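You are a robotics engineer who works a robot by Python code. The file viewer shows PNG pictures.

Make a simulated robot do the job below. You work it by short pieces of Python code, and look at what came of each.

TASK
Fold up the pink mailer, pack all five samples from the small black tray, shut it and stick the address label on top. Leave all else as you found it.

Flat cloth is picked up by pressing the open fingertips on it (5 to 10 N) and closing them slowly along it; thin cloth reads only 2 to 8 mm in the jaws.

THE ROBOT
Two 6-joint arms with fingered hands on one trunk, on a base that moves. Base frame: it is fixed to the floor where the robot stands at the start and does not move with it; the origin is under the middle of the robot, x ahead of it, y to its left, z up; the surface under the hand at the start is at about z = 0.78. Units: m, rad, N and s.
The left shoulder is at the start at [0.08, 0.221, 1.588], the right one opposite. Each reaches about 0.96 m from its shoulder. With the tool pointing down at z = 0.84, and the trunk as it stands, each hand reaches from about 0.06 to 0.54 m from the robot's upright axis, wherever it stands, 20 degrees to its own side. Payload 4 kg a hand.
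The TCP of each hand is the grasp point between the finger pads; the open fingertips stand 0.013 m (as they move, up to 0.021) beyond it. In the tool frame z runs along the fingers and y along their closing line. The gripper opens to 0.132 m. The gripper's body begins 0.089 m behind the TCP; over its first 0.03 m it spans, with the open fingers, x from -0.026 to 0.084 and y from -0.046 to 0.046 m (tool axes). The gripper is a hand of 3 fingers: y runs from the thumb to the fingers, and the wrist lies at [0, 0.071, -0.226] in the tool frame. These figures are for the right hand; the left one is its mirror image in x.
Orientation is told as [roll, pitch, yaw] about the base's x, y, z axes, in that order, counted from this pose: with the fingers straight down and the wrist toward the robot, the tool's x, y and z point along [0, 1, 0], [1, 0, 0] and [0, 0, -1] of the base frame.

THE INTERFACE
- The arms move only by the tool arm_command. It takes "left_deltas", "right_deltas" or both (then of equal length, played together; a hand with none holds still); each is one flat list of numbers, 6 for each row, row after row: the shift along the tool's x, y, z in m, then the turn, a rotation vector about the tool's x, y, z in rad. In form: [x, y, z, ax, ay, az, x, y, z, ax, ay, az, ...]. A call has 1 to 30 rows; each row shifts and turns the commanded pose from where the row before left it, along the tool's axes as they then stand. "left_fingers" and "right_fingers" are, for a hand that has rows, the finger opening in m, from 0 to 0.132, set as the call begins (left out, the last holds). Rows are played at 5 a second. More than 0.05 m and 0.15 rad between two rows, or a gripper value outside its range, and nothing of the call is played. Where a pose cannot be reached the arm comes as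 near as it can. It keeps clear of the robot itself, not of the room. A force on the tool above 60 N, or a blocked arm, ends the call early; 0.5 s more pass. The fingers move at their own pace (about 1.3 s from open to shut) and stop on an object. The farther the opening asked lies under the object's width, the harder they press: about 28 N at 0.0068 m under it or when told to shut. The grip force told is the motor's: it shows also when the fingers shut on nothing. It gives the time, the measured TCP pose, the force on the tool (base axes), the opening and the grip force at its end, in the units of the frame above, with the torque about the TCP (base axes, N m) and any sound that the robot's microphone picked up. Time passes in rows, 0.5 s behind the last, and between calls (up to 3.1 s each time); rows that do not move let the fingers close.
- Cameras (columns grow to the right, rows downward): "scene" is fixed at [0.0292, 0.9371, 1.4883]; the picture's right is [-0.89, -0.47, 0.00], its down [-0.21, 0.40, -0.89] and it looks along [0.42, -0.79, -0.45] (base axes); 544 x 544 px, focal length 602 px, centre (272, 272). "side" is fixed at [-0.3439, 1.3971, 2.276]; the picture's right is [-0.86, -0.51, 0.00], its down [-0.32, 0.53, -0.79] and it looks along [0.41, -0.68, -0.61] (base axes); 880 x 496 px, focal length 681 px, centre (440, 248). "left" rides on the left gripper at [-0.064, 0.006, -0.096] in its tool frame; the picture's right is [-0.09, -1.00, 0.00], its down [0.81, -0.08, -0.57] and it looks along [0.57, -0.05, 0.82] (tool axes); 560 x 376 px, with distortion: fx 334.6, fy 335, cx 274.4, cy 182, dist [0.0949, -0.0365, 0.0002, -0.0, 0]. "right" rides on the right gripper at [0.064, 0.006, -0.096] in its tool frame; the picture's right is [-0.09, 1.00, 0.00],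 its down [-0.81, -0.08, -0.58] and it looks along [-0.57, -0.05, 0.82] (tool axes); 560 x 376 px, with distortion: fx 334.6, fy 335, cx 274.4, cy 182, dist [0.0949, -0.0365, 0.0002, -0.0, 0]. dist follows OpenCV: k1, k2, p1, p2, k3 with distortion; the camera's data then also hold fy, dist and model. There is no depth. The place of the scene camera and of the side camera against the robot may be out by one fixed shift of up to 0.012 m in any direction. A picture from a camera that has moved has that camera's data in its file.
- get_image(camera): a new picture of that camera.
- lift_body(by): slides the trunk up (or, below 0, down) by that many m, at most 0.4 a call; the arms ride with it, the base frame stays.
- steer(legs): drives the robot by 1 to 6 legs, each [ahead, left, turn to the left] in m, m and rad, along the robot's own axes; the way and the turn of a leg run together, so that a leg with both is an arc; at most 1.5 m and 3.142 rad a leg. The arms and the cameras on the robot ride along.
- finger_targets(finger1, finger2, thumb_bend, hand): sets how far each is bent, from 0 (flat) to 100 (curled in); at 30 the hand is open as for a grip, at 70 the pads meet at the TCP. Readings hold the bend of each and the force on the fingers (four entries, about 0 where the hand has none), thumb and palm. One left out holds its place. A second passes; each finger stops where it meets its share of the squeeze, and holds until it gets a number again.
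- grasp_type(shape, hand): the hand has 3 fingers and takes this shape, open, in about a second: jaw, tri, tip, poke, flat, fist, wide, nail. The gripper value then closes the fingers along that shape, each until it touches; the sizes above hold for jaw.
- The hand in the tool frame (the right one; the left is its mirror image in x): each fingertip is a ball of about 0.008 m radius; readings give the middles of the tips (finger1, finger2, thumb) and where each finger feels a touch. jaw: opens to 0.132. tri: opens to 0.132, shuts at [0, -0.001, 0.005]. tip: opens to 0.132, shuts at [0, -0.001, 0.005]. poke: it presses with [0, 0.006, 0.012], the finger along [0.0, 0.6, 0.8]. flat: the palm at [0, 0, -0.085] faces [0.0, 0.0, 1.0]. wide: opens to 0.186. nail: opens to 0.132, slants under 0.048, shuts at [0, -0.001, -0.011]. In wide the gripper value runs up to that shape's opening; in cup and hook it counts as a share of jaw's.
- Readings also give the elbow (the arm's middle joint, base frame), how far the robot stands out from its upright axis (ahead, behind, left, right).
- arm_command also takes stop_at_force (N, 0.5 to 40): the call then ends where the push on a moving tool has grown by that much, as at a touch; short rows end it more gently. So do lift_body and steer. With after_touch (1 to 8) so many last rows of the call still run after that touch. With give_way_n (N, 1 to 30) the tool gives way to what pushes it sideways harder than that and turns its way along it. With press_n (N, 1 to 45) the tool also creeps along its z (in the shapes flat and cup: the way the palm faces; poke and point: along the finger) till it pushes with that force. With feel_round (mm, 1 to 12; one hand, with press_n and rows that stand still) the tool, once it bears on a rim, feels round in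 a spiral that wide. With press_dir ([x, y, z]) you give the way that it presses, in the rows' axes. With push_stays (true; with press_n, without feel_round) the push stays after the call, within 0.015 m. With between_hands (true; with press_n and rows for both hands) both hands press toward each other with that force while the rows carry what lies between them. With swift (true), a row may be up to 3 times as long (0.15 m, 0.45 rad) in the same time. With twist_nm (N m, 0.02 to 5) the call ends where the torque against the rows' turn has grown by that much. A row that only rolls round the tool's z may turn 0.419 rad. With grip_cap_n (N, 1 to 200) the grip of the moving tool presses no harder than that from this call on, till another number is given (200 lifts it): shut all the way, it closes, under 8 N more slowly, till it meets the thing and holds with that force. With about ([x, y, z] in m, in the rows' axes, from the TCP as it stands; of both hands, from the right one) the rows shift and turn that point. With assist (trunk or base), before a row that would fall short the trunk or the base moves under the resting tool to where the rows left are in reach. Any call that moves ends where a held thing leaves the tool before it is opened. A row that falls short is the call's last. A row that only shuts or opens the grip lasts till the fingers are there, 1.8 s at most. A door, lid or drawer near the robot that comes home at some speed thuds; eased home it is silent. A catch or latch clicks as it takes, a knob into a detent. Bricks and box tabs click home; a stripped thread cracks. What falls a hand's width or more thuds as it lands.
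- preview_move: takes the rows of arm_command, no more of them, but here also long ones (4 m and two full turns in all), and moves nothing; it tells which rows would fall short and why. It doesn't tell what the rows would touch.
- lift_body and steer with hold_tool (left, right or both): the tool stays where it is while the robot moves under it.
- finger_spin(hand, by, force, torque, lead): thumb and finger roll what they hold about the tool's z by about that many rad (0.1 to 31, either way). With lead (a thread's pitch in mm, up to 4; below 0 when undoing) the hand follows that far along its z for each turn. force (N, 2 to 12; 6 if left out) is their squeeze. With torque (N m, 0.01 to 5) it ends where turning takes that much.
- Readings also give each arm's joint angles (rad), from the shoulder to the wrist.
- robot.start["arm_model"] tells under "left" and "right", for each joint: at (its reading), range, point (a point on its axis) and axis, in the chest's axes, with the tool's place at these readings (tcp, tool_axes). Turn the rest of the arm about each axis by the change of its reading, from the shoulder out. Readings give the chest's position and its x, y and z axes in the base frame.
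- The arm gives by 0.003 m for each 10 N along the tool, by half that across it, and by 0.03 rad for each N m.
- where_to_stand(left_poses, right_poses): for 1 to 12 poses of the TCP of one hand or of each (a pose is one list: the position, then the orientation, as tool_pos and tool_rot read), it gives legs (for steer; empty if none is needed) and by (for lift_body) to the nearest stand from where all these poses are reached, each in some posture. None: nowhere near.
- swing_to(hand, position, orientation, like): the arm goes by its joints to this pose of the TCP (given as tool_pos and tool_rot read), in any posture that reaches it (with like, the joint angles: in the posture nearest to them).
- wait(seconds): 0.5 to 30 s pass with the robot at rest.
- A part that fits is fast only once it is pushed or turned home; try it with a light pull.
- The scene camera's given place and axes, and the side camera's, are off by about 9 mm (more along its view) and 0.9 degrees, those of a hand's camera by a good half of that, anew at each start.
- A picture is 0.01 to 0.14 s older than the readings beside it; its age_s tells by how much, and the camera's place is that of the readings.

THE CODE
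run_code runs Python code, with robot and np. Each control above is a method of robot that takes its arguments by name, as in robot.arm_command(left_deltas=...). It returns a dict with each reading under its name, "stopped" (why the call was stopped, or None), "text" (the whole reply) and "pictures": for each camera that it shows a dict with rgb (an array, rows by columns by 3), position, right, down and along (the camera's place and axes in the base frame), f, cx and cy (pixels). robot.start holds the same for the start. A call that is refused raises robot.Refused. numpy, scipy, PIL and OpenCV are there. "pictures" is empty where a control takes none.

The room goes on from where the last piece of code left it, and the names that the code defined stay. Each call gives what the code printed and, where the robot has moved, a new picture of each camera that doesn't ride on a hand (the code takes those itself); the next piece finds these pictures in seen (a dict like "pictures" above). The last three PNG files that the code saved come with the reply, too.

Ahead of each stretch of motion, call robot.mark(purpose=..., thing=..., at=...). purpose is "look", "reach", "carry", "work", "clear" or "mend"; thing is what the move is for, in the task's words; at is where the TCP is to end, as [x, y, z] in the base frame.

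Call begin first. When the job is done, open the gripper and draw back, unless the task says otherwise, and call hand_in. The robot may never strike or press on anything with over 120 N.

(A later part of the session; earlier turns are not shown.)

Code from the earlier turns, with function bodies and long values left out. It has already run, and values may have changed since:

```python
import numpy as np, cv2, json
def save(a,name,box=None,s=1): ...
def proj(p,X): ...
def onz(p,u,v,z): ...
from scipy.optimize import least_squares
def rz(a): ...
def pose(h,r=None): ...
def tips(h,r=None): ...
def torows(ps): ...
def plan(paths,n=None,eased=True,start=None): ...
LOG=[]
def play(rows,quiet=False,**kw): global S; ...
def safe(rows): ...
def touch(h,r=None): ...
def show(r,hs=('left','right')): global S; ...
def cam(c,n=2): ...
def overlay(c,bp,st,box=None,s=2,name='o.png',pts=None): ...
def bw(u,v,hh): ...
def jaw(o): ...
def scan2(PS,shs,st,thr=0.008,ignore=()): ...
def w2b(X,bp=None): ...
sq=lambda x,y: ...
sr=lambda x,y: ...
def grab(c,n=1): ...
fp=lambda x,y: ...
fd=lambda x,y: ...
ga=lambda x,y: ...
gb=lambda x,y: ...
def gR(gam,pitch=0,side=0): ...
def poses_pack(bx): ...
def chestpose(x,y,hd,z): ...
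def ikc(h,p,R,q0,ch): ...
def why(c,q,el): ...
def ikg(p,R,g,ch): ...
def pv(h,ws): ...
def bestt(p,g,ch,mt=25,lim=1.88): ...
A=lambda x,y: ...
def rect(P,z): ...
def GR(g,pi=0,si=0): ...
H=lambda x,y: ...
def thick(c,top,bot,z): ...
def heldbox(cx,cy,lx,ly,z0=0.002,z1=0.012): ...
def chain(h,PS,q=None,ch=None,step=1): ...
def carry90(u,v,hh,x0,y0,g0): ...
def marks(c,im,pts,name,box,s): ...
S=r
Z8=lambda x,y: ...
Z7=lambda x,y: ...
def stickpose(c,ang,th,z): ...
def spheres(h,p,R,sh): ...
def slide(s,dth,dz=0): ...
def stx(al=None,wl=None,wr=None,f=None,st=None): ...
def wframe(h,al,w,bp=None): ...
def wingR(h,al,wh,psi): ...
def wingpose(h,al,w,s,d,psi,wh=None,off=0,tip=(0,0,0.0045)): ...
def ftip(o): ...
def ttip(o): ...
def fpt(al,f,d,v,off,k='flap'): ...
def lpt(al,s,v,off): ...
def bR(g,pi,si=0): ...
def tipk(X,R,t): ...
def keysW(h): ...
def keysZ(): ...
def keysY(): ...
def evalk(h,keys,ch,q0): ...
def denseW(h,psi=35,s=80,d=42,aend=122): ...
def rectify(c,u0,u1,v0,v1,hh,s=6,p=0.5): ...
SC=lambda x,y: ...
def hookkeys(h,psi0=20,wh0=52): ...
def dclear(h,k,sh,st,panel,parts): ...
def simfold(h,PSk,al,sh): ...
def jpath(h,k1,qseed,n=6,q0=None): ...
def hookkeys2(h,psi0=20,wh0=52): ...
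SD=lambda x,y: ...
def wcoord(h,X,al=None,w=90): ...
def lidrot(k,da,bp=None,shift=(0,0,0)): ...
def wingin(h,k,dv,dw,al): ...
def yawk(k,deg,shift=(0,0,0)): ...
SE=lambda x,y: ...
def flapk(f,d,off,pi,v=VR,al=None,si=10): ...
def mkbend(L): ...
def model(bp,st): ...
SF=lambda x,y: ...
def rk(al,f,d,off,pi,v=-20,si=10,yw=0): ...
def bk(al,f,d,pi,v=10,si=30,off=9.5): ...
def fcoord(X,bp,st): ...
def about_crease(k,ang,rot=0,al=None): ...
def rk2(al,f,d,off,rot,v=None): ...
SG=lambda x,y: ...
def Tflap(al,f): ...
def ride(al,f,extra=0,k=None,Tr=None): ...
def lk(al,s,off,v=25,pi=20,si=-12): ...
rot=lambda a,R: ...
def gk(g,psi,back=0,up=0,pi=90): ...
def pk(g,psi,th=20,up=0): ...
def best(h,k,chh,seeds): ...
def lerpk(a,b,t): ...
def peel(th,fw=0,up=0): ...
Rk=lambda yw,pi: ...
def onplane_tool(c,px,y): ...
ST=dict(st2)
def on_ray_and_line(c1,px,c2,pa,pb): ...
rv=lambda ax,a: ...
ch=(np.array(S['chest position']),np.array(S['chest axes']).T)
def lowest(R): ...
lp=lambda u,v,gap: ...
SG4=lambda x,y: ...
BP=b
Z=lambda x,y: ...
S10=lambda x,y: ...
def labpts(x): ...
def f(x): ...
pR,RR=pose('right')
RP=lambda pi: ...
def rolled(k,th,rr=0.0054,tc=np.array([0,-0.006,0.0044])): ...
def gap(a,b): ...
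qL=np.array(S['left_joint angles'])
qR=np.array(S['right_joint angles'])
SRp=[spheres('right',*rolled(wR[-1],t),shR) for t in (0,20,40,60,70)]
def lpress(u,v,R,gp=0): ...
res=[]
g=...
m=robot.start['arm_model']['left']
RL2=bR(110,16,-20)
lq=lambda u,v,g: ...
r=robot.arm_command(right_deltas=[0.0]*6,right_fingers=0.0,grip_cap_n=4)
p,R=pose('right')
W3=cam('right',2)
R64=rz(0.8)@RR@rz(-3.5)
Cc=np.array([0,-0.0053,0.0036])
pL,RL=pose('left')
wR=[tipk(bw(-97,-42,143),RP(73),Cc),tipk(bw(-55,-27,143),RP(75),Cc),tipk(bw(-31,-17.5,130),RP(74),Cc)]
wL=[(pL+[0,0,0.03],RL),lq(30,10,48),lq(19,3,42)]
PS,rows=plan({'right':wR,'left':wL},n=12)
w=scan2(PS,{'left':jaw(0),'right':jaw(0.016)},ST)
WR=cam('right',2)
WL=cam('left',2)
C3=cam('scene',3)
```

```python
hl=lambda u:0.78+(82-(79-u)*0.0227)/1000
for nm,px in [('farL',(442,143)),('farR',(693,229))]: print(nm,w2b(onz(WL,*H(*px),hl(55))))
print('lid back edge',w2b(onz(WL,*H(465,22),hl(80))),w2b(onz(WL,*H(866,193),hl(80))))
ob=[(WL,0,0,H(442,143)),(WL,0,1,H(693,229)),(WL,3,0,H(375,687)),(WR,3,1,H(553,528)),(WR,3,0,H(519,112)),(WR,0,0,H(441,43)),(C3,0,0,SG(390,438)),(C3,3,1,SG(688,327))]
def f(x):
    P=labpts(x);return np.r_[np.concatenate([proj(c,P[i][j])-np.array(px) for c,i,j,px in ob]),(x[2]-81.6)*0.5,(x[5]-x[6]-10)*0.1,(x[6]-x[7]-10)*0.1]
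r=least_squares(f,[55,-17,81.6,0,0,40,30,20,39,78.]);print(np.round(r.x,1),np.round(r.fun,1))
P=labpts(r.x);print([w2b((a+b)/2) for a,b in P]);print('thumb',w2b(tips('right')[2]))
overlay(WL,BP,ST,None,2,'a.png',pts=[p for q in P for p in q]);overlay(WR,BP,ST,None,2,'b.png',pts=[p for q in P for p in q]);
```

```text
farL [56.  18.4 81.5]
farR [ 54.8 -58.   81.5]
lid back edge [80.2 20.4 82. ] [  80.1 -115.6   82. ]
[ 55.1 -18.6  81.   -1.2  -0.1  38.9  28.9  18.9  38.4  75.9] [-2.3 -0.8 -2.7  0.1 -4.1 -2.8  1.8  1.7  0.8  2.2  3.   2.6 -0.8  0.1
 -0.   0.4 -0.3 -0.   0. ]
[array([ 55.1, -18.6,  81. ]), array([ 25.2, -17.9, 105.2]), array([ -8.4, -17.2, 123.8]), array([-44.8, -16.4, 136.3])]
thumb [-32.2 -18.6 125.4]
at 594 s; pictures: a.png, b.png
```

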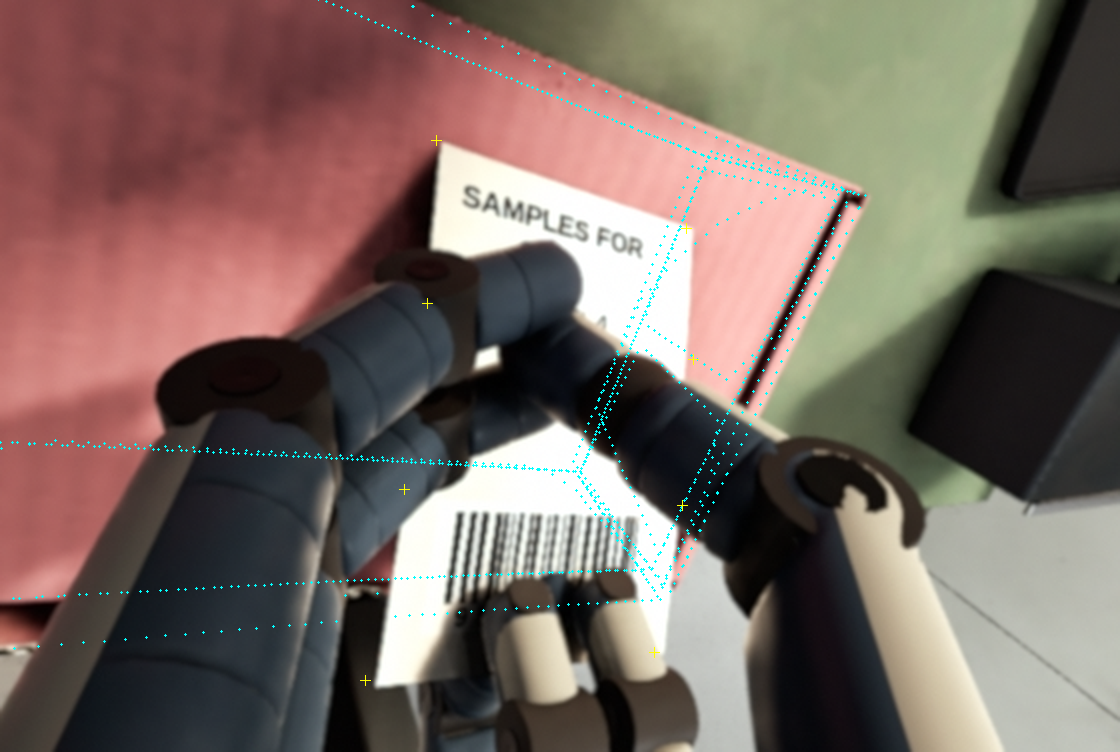

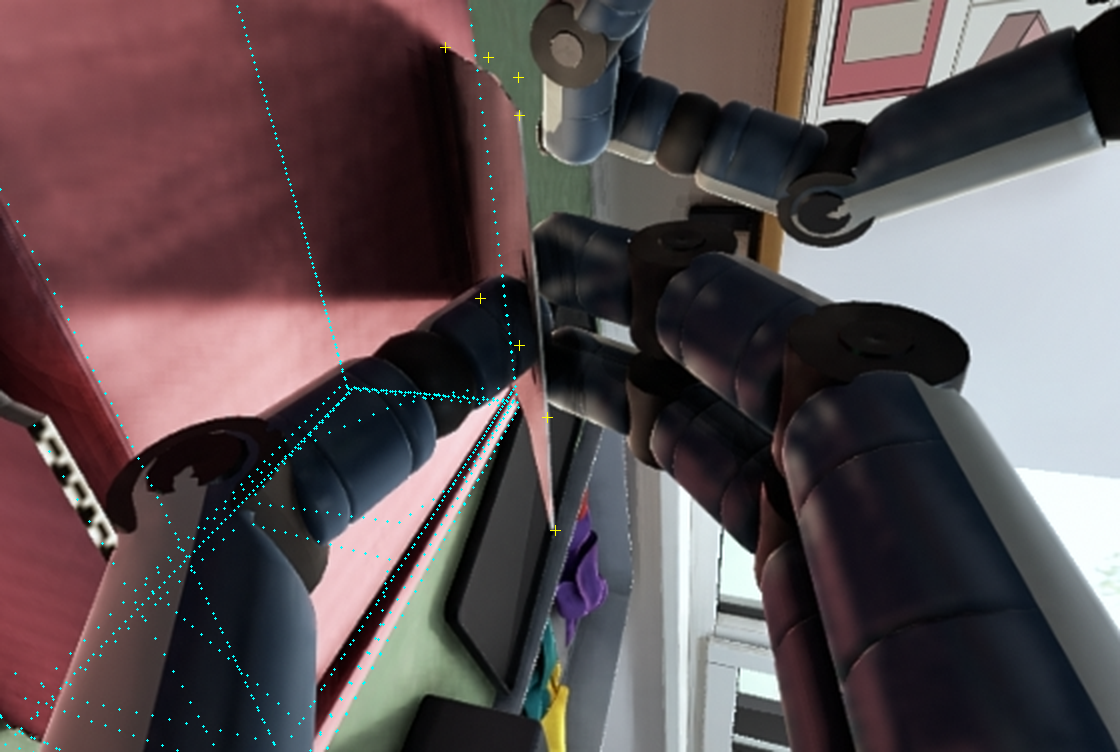

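```python
R64=rz(0.7)@R64
Cc=np.array([0,-0.0055,0.0036])
wR=[tipk(bw(-37,-17.5,114),RP(68),Cc),tipk(bw(-38.5,-17.5,104),RP(60),Cc),tipk(bw(-37.5,-17.5,96),RP(53),Cc)]
wL=[lq(18,2,28),lq(16,1,14),lq(15,0,6)]
PS,rows=plan({'right':wR,'left':wL},n=9)
print(len(rows['right']));w=scan2(PS,{'left':jaw(0),'right':jaw(0.02)},ST)
assert safe(rows) and not any(k[2]=='other' and v[0]<8 for k,v in w.items()) and all(v[0]>1.5 for v in w.values())
play(rows)
WR=cam('right',2);WL=cam('left',2);C3=cam('scene',3)
save(WR['rgb'],'a.png',s=2);save(WL['rgb'],'b.png',s=2);save(C3['rgb'],'c.png',(180,220,370,400),5)
print('thumb',w2b(tips('right')[2]),'Lf2',w2b(tips('left')[1]))
```

```text
9
  near: {('r', 'th', 'front'): (7.0, 9), ('l', 'f2tip', 'lid'): (5.8, 9)}
t 596.0 stopped None
right pos [0.471, -0.0237, 0.883] rot [  2.7 -53.1  -9.3] F [-1.2, -0.7, 0.0] T [-0.02, -0.03, 0.04] open 0.0001 grip 4.3
    ff [0.6, 1.0, 0.0, 0.0, 1.1, 0.0] bend [72.0, 72.0, 68.0] q [-0.637, 0.117, 0.0, 1.34, -0.147, -1.271, 0.799]
    tips [[0.4794, -0.0125, 0.8828], [0.4747, -0.0358, 0.8812], [0.4677, -0.0234, 0.8726]] touch [array([ 0.4723, -0.0116,  0.8785]), array([ 0.4687, -0.0344,  0.8765]), array([ 0.4715, -0.0243,  0.8764])]
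left pos [0.5347, -0.0157, 0.8768] rot [-8.9 24.  93.9] F [0.0, -0.3, 1.0] T [-0.03, -0.01, -0.01] open 0.0 grip 22.3
    ff [0.0, 0.0, 0.0, 0.0, 0.0, 0.0] bend [72.0, 73.0, 72.0] q [-0.094, 0.387, 0.0, 0.897, 1.197, -1.189, 1.262]
    tips [[0.5468, -0.0145, 0.8737], [0.5239, -0.0166, 0.8718], [0.5346, -0.0164, 0.876]] touch None
  > stops so far: 1, the hardest at 66 N
thumb [-38.8 -17.2  92.6] Lf2 [15.   0.3 91.8]
at 596 s; pictures: scene, side, a.png, b.png, c.png
```

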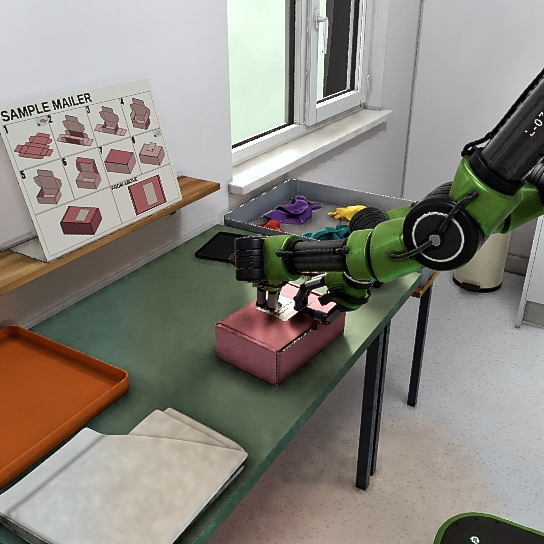

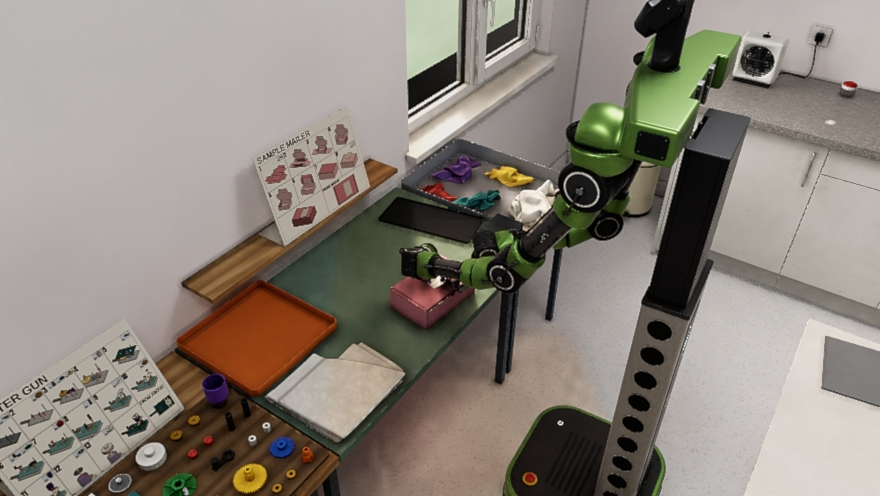

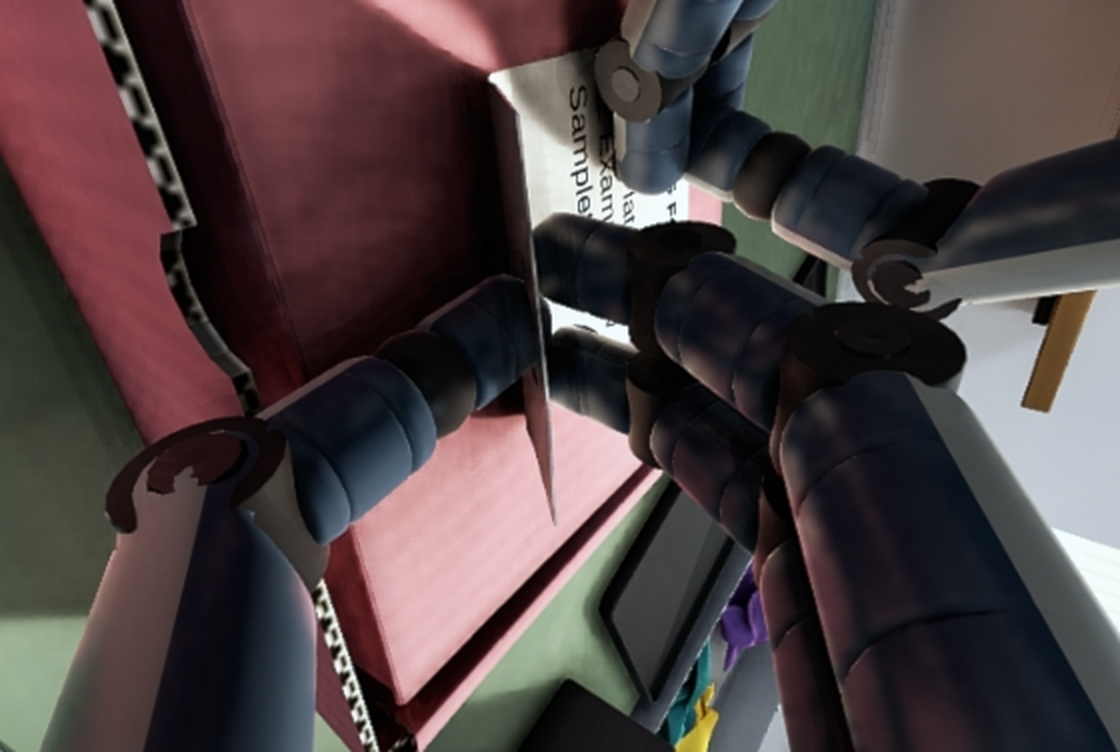

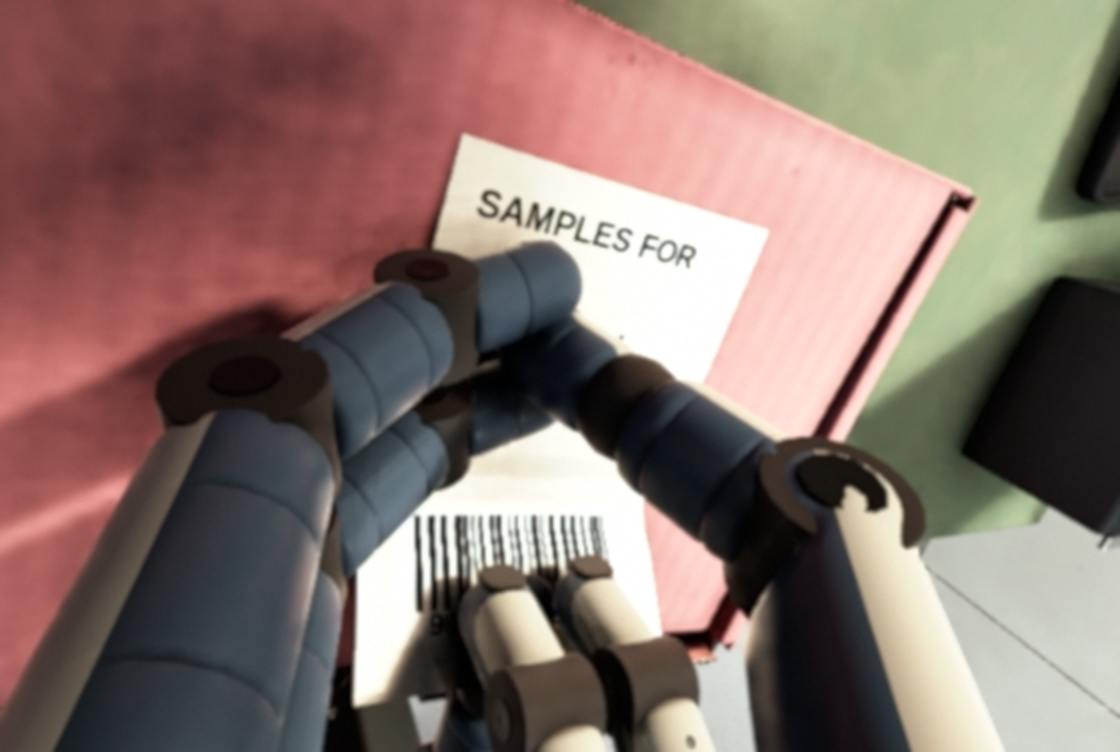

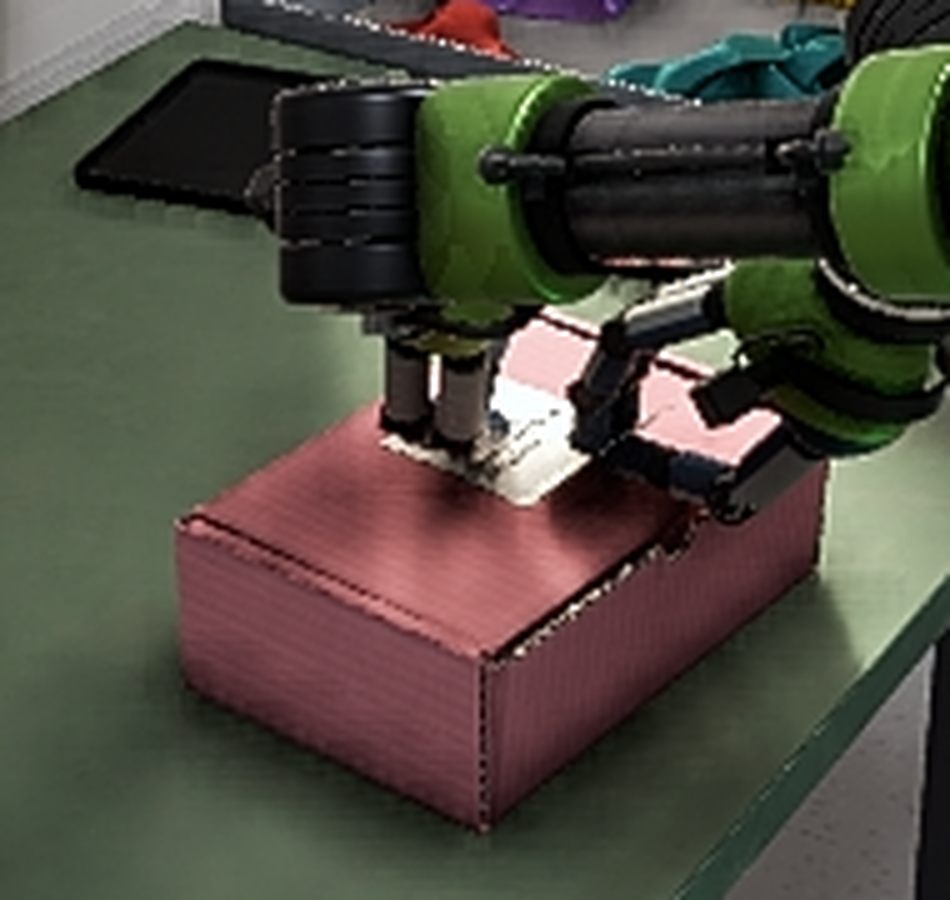

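```python
for nm,px in [('farL',(463,133)),('farR',(768,229))]: print(nm,w2b(onz(WL,*H(*px),hl(58))))
print('lid back edge',w2b(onz(WL,*H(580,3),hl(80))),w2b(onz(WL,*H(975,197),hl(80))))
print('hinge L',w2b(onz(WR,*H(489,75),hl(-15))),'hinge R',w2b(onz(WR,*H(525,412),hl(-15))))
robot.mark(purpose='work',thing='address label',at=[float(x) for x in lq(15,0,0)[0]])
pL,RL=pose('left')
dn=[float(x) for x in RL.T@np.array([0,0,-1.0])]
r=play({'left':np.zeros((6,6))},press_n=8,press_dir=dn,push_stays=True)
show(r,('right',))
print('Lf',[w2b(t) for t in tips('left')])
WR=cam('right',2);WL=cam('left',2)
save(WR['rgb'],'a.png',s=2);save(WL['rgb'],'b.png',s=2)
```

```text
farL [54.5 21.6 81.5]
farR [ 55.8 -54.9  81.5]
lid back edge [80.4  8.  82. ] [  79.1 -117.    82. ]
hinge L [-22.7  23.2  79.9] hinge R [-22.9 -50.3  79.9]
t 597.9 stopped None
left pos [0.5361, -0.0163, 0.8724] rot [-9.  24.1 93.9] F [-2.2, 1.7, 8.6] T [0.01, 0.09, -0.02] open 0.0 grip 13.6
    ff [0.1, 0.0, 0.0, 0.0, 0.0, 0.0] bend [72.0, 73.0, 70.0] q [-0.094, 0.405, 0.0, 0.846, 1.211, -1.178, 1.23]
    tips [[0.5483, -0.0136, 0.8696], [0.5245, -0.0184, 0.8686], [0.5361, -0.0173, 0.8715]] touch None
  > stops so far: 1, the hardest at 66 N
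t 597.9 stopped None
right pos [0.4709, -0.0235, 0.8829] rot [  2.7 -53.1  -9.3] F [1.5, 0.1, -0.3] T [-0.04, -0.02, -0.01] open 0.0001 grip 4.0
    ff [0.7, 0.8, 0.0, 0.0, 1.4, 0.1] bend [72.0, 72.0, 68.0] q [-0.635, 0.119, 0.0, 1.335, -0.147, -1.269, 0.798]
    tips [[0.4774, -0.0125, 0.884], [0.4746, -0.0356, 0.8811], [0.4676, -0.0232, 0.8725]] touch [array([ 0.4715, -0.0113,  0.8787]), array([ 0.468 , -0.0343,  0.8761]), array([ 0.4714, -0.0245,  0.8769])]
  > stops so far: 1, the hardest at 66 N
Lf [array([38.3,  8. , 89.6]), array([15.9, -1.4, 88.6]), array([27. ,  2. , 91.5])]
at 598 s; pictures: scene, side, a.png, b.png
```

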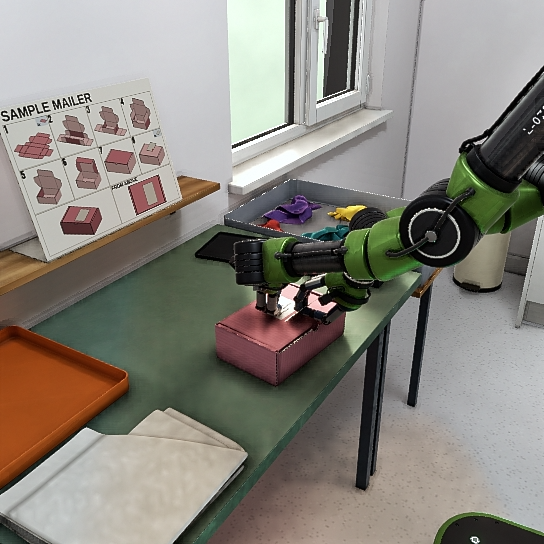

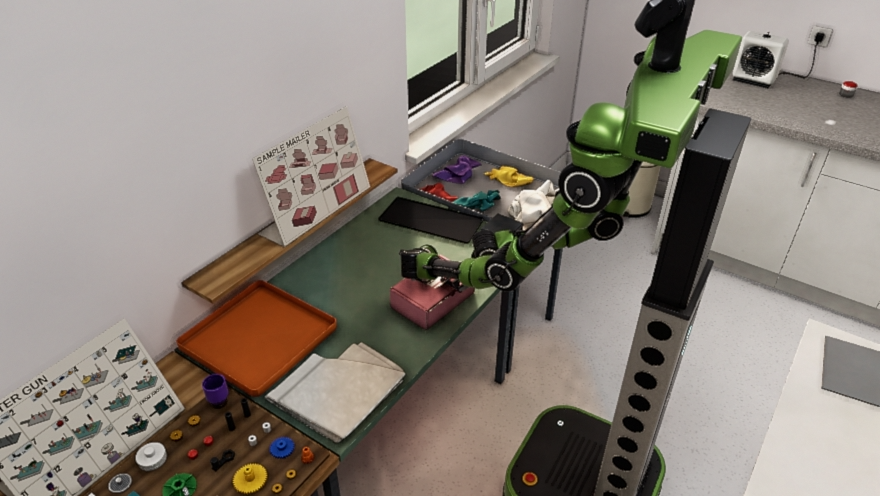

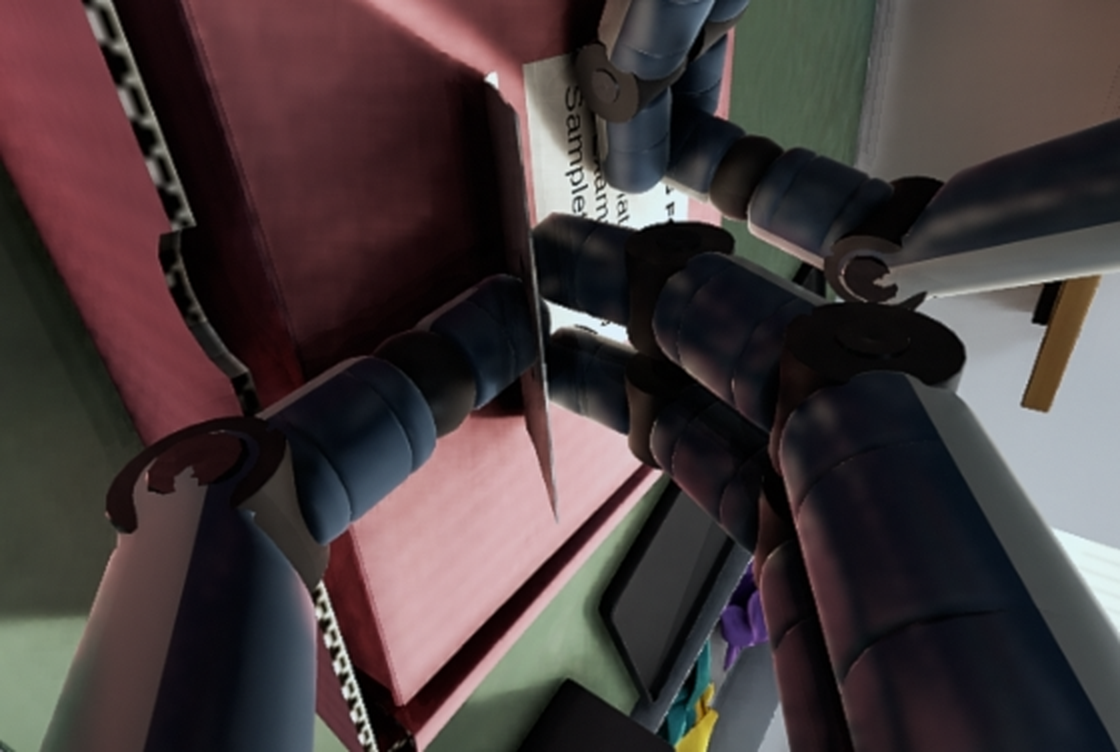

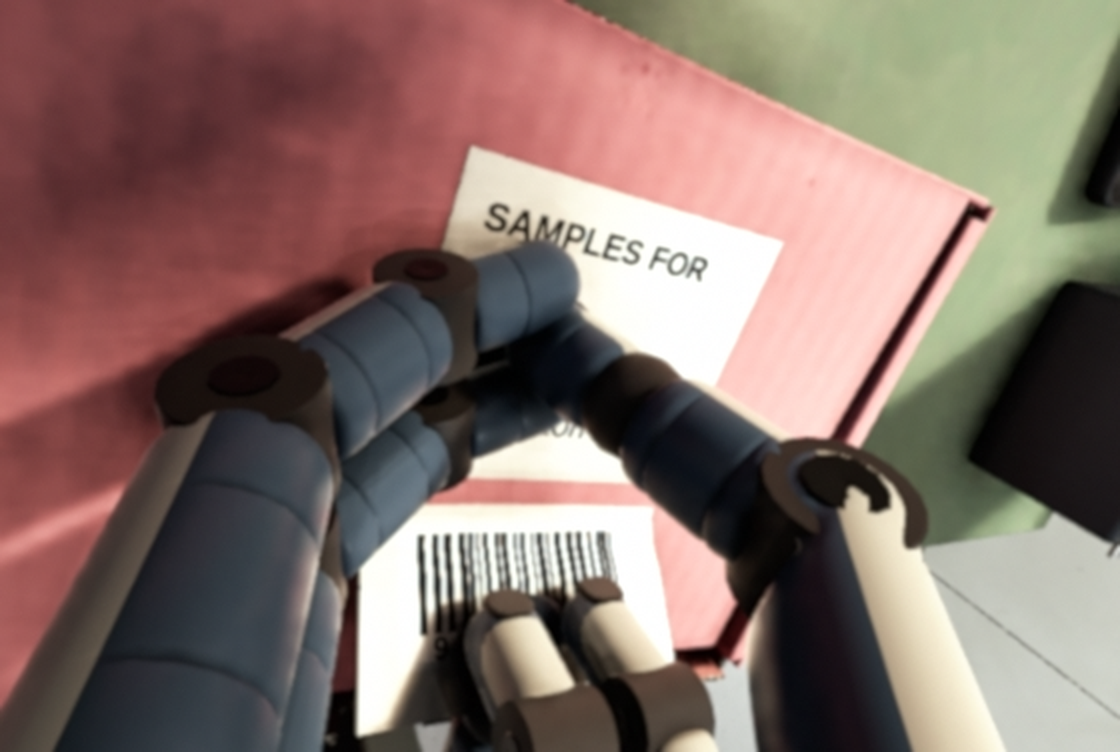

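```python
robot.mark(purpose='mend',thing='address label',at=[float(x) for x in pose('right')[0]])
r=robot.finger_targets(finger1=54,finger2=54,hand='right');LOG.append({k:v for k,v in r.items() if k!='pictures'});show(r)
k0=pose('right');tc=np.array(S['right_fingertips'][2]);print(tc,np.array(S['right_fingertips'])*1000)
shR={'th':jaw(0.02)['th'],'f':jaw(0.062)['f']}
PSr={'right':[rolled(k0,t,tc=tc) for t in np.linspace(0,65,14)]}
w=scan2(PSr,{'left':jaw(0),'right':shR},ST,thr=0.012)
WR=cam('right',2);save(WR['rgb'],'a.png',s=2)
WL=cam('left',2);save(WL['rgb'],'b.png',s=2)
```

```text
t 599.4 stopped None
left pos [0.5361, -0.0158, 0.872] rot [-9.1 24.1 93.9] F [-0.7, 0.1, 7.6] T [-0.01, 0.09, -0.03] open 0.0 grip 11.1
    ff [0.0, 0.1, 0.0, 0.1, 0.1, 0.1] bend [73.0, 74.0, 72.0] q [-0.093, 0.405, 0.0, 0.848, 1.211, -1.178, 1.229]
    tips [[0.5479, -0.0136, 0.8691], [0.5245, -0.018, 0.8682], [0.5366, -0.0163, 0.8709]] touch None
right pos [0.4707, -0.0236, 0.8832] rot [  2.7 -53.1  -9.3] F [-0.4, 0.7, -0.6] T [0.03, -0.02, 0.04] open 0.0084 grip 0.2
    ff [0.0, 0.0, 0.0, 0.1, 0.8, 0.0] bend [68.0, 69.0, 68.0] q [-0.637, 0.119, 0.0, 1.339, -0.147, -1.271, 0.799]
    tips [[0.4831, -0.0136, 0.8872], [0.479, -0.0368, 0.8886], [0.4674, -0.0233, 0.8728]] touch [None, None, array([ 0.4711, -0.0232,  0.8763])]
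  > stops so far: 1, the hardest at 66 N
[-0.0004 -0.0103  0.0036] [[ 11.6   9.6   6.6]
 [-11.9  10.5   4.5]
 [ -0.4 -10.3   3.6]]
  near: {('r', 'th', 'lid'): (8.9, 0), ('r', 'thtip', 'lid'): (8.9, 0), ('r', 'th', 'flap'): (9.9, 0), ('r', 'th', 'front'): (7.7, 0), ('r', 'f1', 'other'): (20.3, 2), ('r', 'f2tip', 'other'): (21.7, 0), ('r', 'f1tip', 'other'): (16.4, 2)}
at 599 s; pictures: scene, side, a.png, b.png
```

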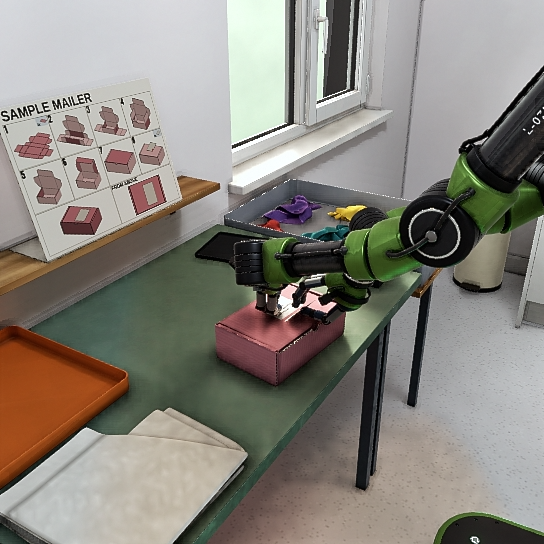

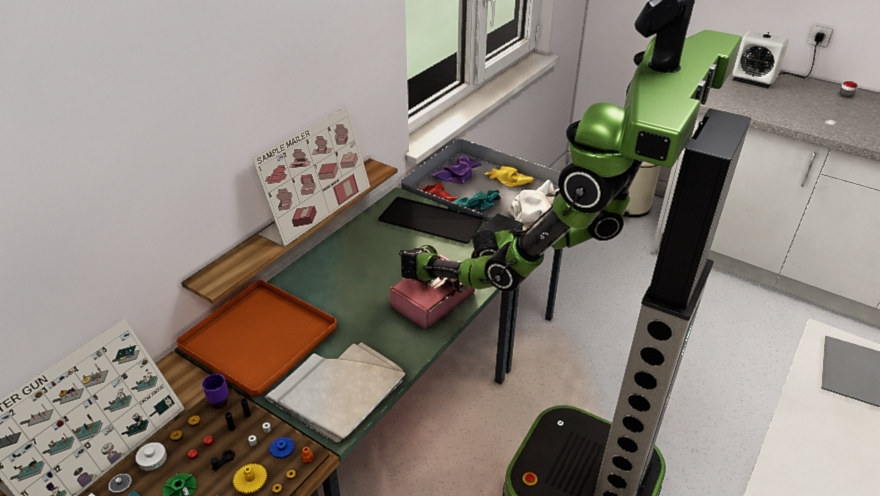

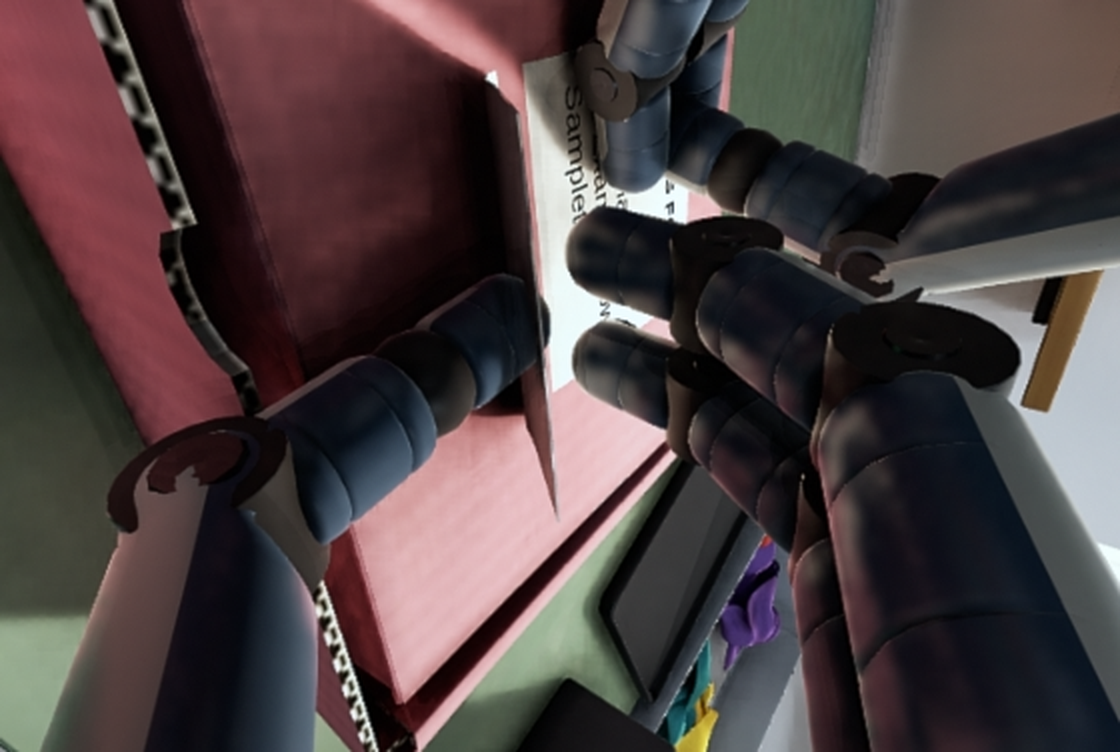

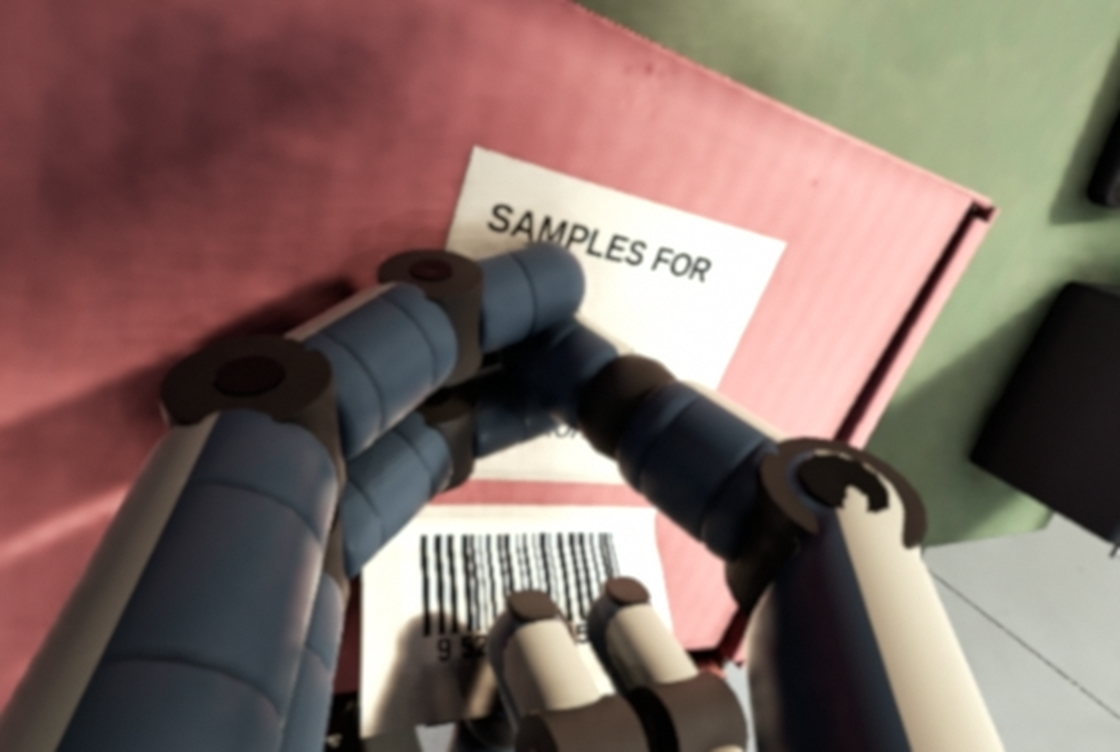

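```python
g=robot.get_image('right');print([k for k in g if k!='pictures'][:50]);print(g.get('right_bend'),g.get('t'));print(g['text'][:600])
WR=cam('right',2);save(WR['rgb'],'a.png',s=2)
```

```text
Traceback (most recent call last):
  File "code356", line 1, in <module>
    g=robot.get_image('right');print([k for k in g if k!='pictures'][:50]);print(g.get('right_bend'),g.get('t'));print(g['text'][:600])
TypeError: Robot.__getattr__.<locals>.call() takes 0 positional arguments but 1 was given
at 599 s; pictures: none, as the robot has not moved
```

```python
g=robot.get_image(camera='right');print([k for k in g if k!='pictures'][:50]);print(g.get('right_bend'),g.get('t'));print(g['text'][:600])
WR=cam('right',2);save(WR['rgb'],'a.png',s=2)
```

```text
['stopped', 'text', 'taken']
None None
taken
at 599 s; pictures: a.png
```

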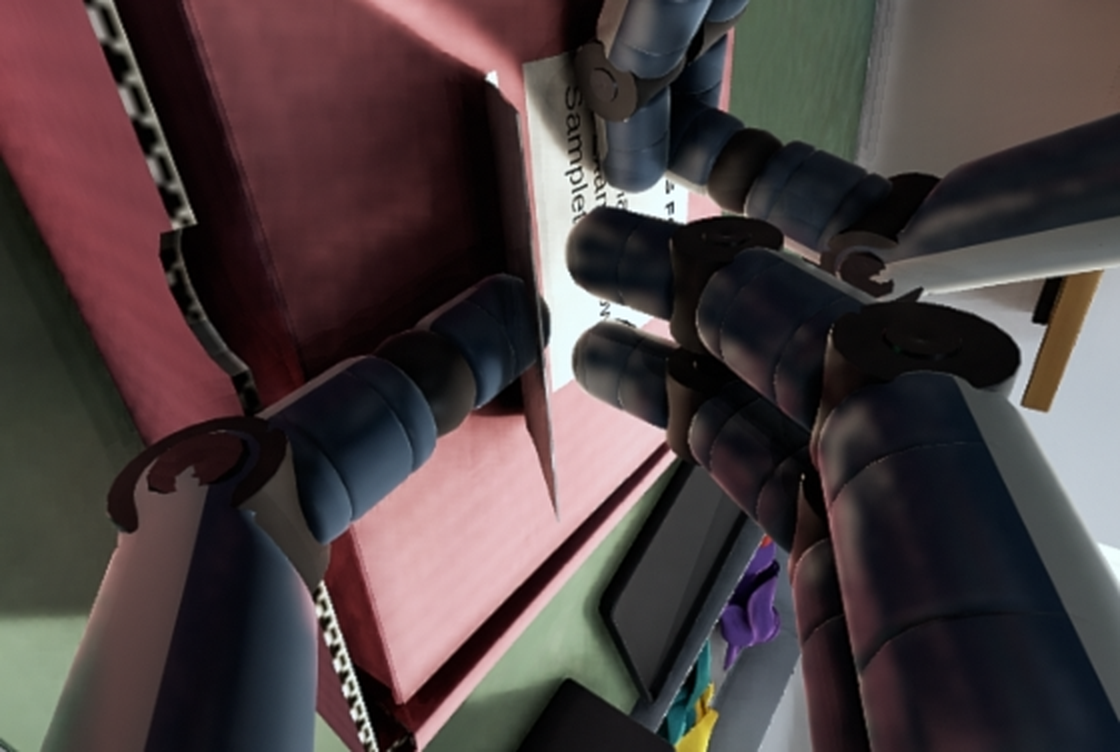

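```python
r=robot.wait(seconds=0.8);LOG.append({k:v for k,v in r.items() if k!='pictures'});show(r)
```

```text
t 600.2 stopped None
left pos [0.5361, -0.0161, 0.8724] rot [-9.  24.1 93.9] F [-0.8, 0.2, 7.4] T [0.0, 0.12, -0.03] open 0.0 grip 11.9
    ff [0.0, 0.0, 0.0, 0.1, 0.0, 0.1] bend [72.0, 73.0, 70.0] q [-0.094, 0.405, 0.0, 0.846, 1.211, -1.178, 1.23]
    tips [[0.5481, -0.0132, 0.8695], [0.5245, -0.0182, 0.8686], [0.5372, -0.0187, 0.8712]] touch None
right pos [0.4706, -0.0236, 0.8832] rot [  2.6 -53.2  -9.3] F [0.4, -0.1, 0.4] T [0.01, 0.03, -0.02] open 0.0132 grip 0.8
    ff [0.0, 0.1, 0.0, 0.0, 0.7, 0.0] bend [65.0, 65.0, 68.0] q [-0.635, 0.119, 0.0, 1.337, -0.147, -1.271, 0.798]
    tips [[0.4856, -0.0131, 0.8924], [0.4826, -0.0378, 0.8906], [0.4673, -0.0233, 0.8728]] touch [None, None, array([ 0.4703, -0.0235,  0.8769])]
  > stops so far: 1, the hardest at 66 N
at 600 s; pictures: scene, side
```

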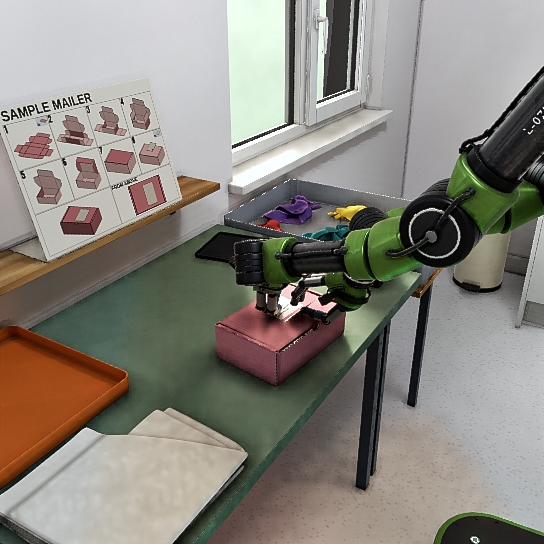

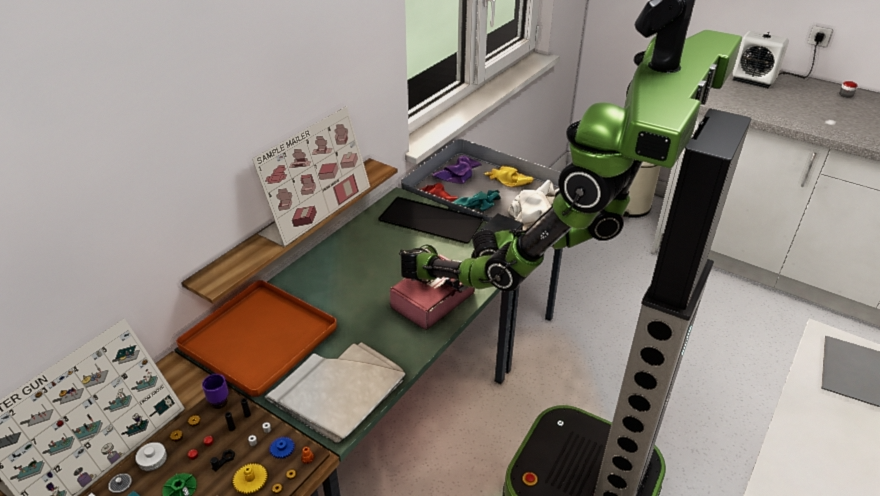

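```python
k0=pose('right')
ths=35*(0.5-0.5*np.cos(np.linspace(0,np.pi,12)))
PSr=[rolled(k0,t,tc=tc) for t in ths];rows={'right':torows(PSr)}
assert safe(rows)
r=play(rows);show(r,('left',))
print('thumb',w2b(tips('right')[2]),'touch-tip',None if not touch('right') or touch('right')[2] is None else np.round((touch('right')[2]-tips('right')[2])*1000,1))
WR=cam('right',2);save(WR['rgb'],'a.png',s=2)
WL=cam('left',2);save(WL['rgb'],'b.png',s=2)
```

```text
t 603.1 stopped None
right pos [0.4684, -0.0263, 0.882] rot [ 38.9 -39.8 -57.8] F [1.2, -0.1, -1.0] T [-0.02, 0.02, -0.02] open 0.0295 grip 0.0
    ff [0.1, 0.0, 0.0, 0.0, 0.5, 0.1] bend [55.0, 55.0, 68.0] q [-0.571, 0.026, 0.0, 1.408, 0.134, -0.93, 1.082]
    tips [[0.4923, -0.0396, 0.9046], [0.4813, -0.0563, 0.8924], [0.4669, -0.0202, 0.8731]] touch [None, None, array([ 0.4705, -0.0204,  0.8765])]
  > stops so far: 1, the hardest at 66 N
t 603.1 stopped None
left pos [0.5364, -0.0165, 0.8723] rot [-9.  24.1 93.9] F [-0.9, -0.8, 8.2] T [0.0, 0.12, 0.0] open 0.0 grip 15.5
    ff [0.0, 0.0, 0.1, 0.0, 0.1, 0.1] bend [72.0, 73.0, 70.0] q [-0.094, 0.407, 0.0, 0.845, 1.213, -1.178, 1.229]
    tips [[0.549, -0.0148, 0.8702], [0.5248, -0.0186, 0.8685], [0.5366, -0.0182, 0.8701]] touch None
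  > stops so far: 1, the hardest at 66 N
thumb [-40.3 -14.3  93.1] touch-tip [ 3.6 -0.2  3.4]
at 603 s; pictures: scene, side, a.png, b.png
```

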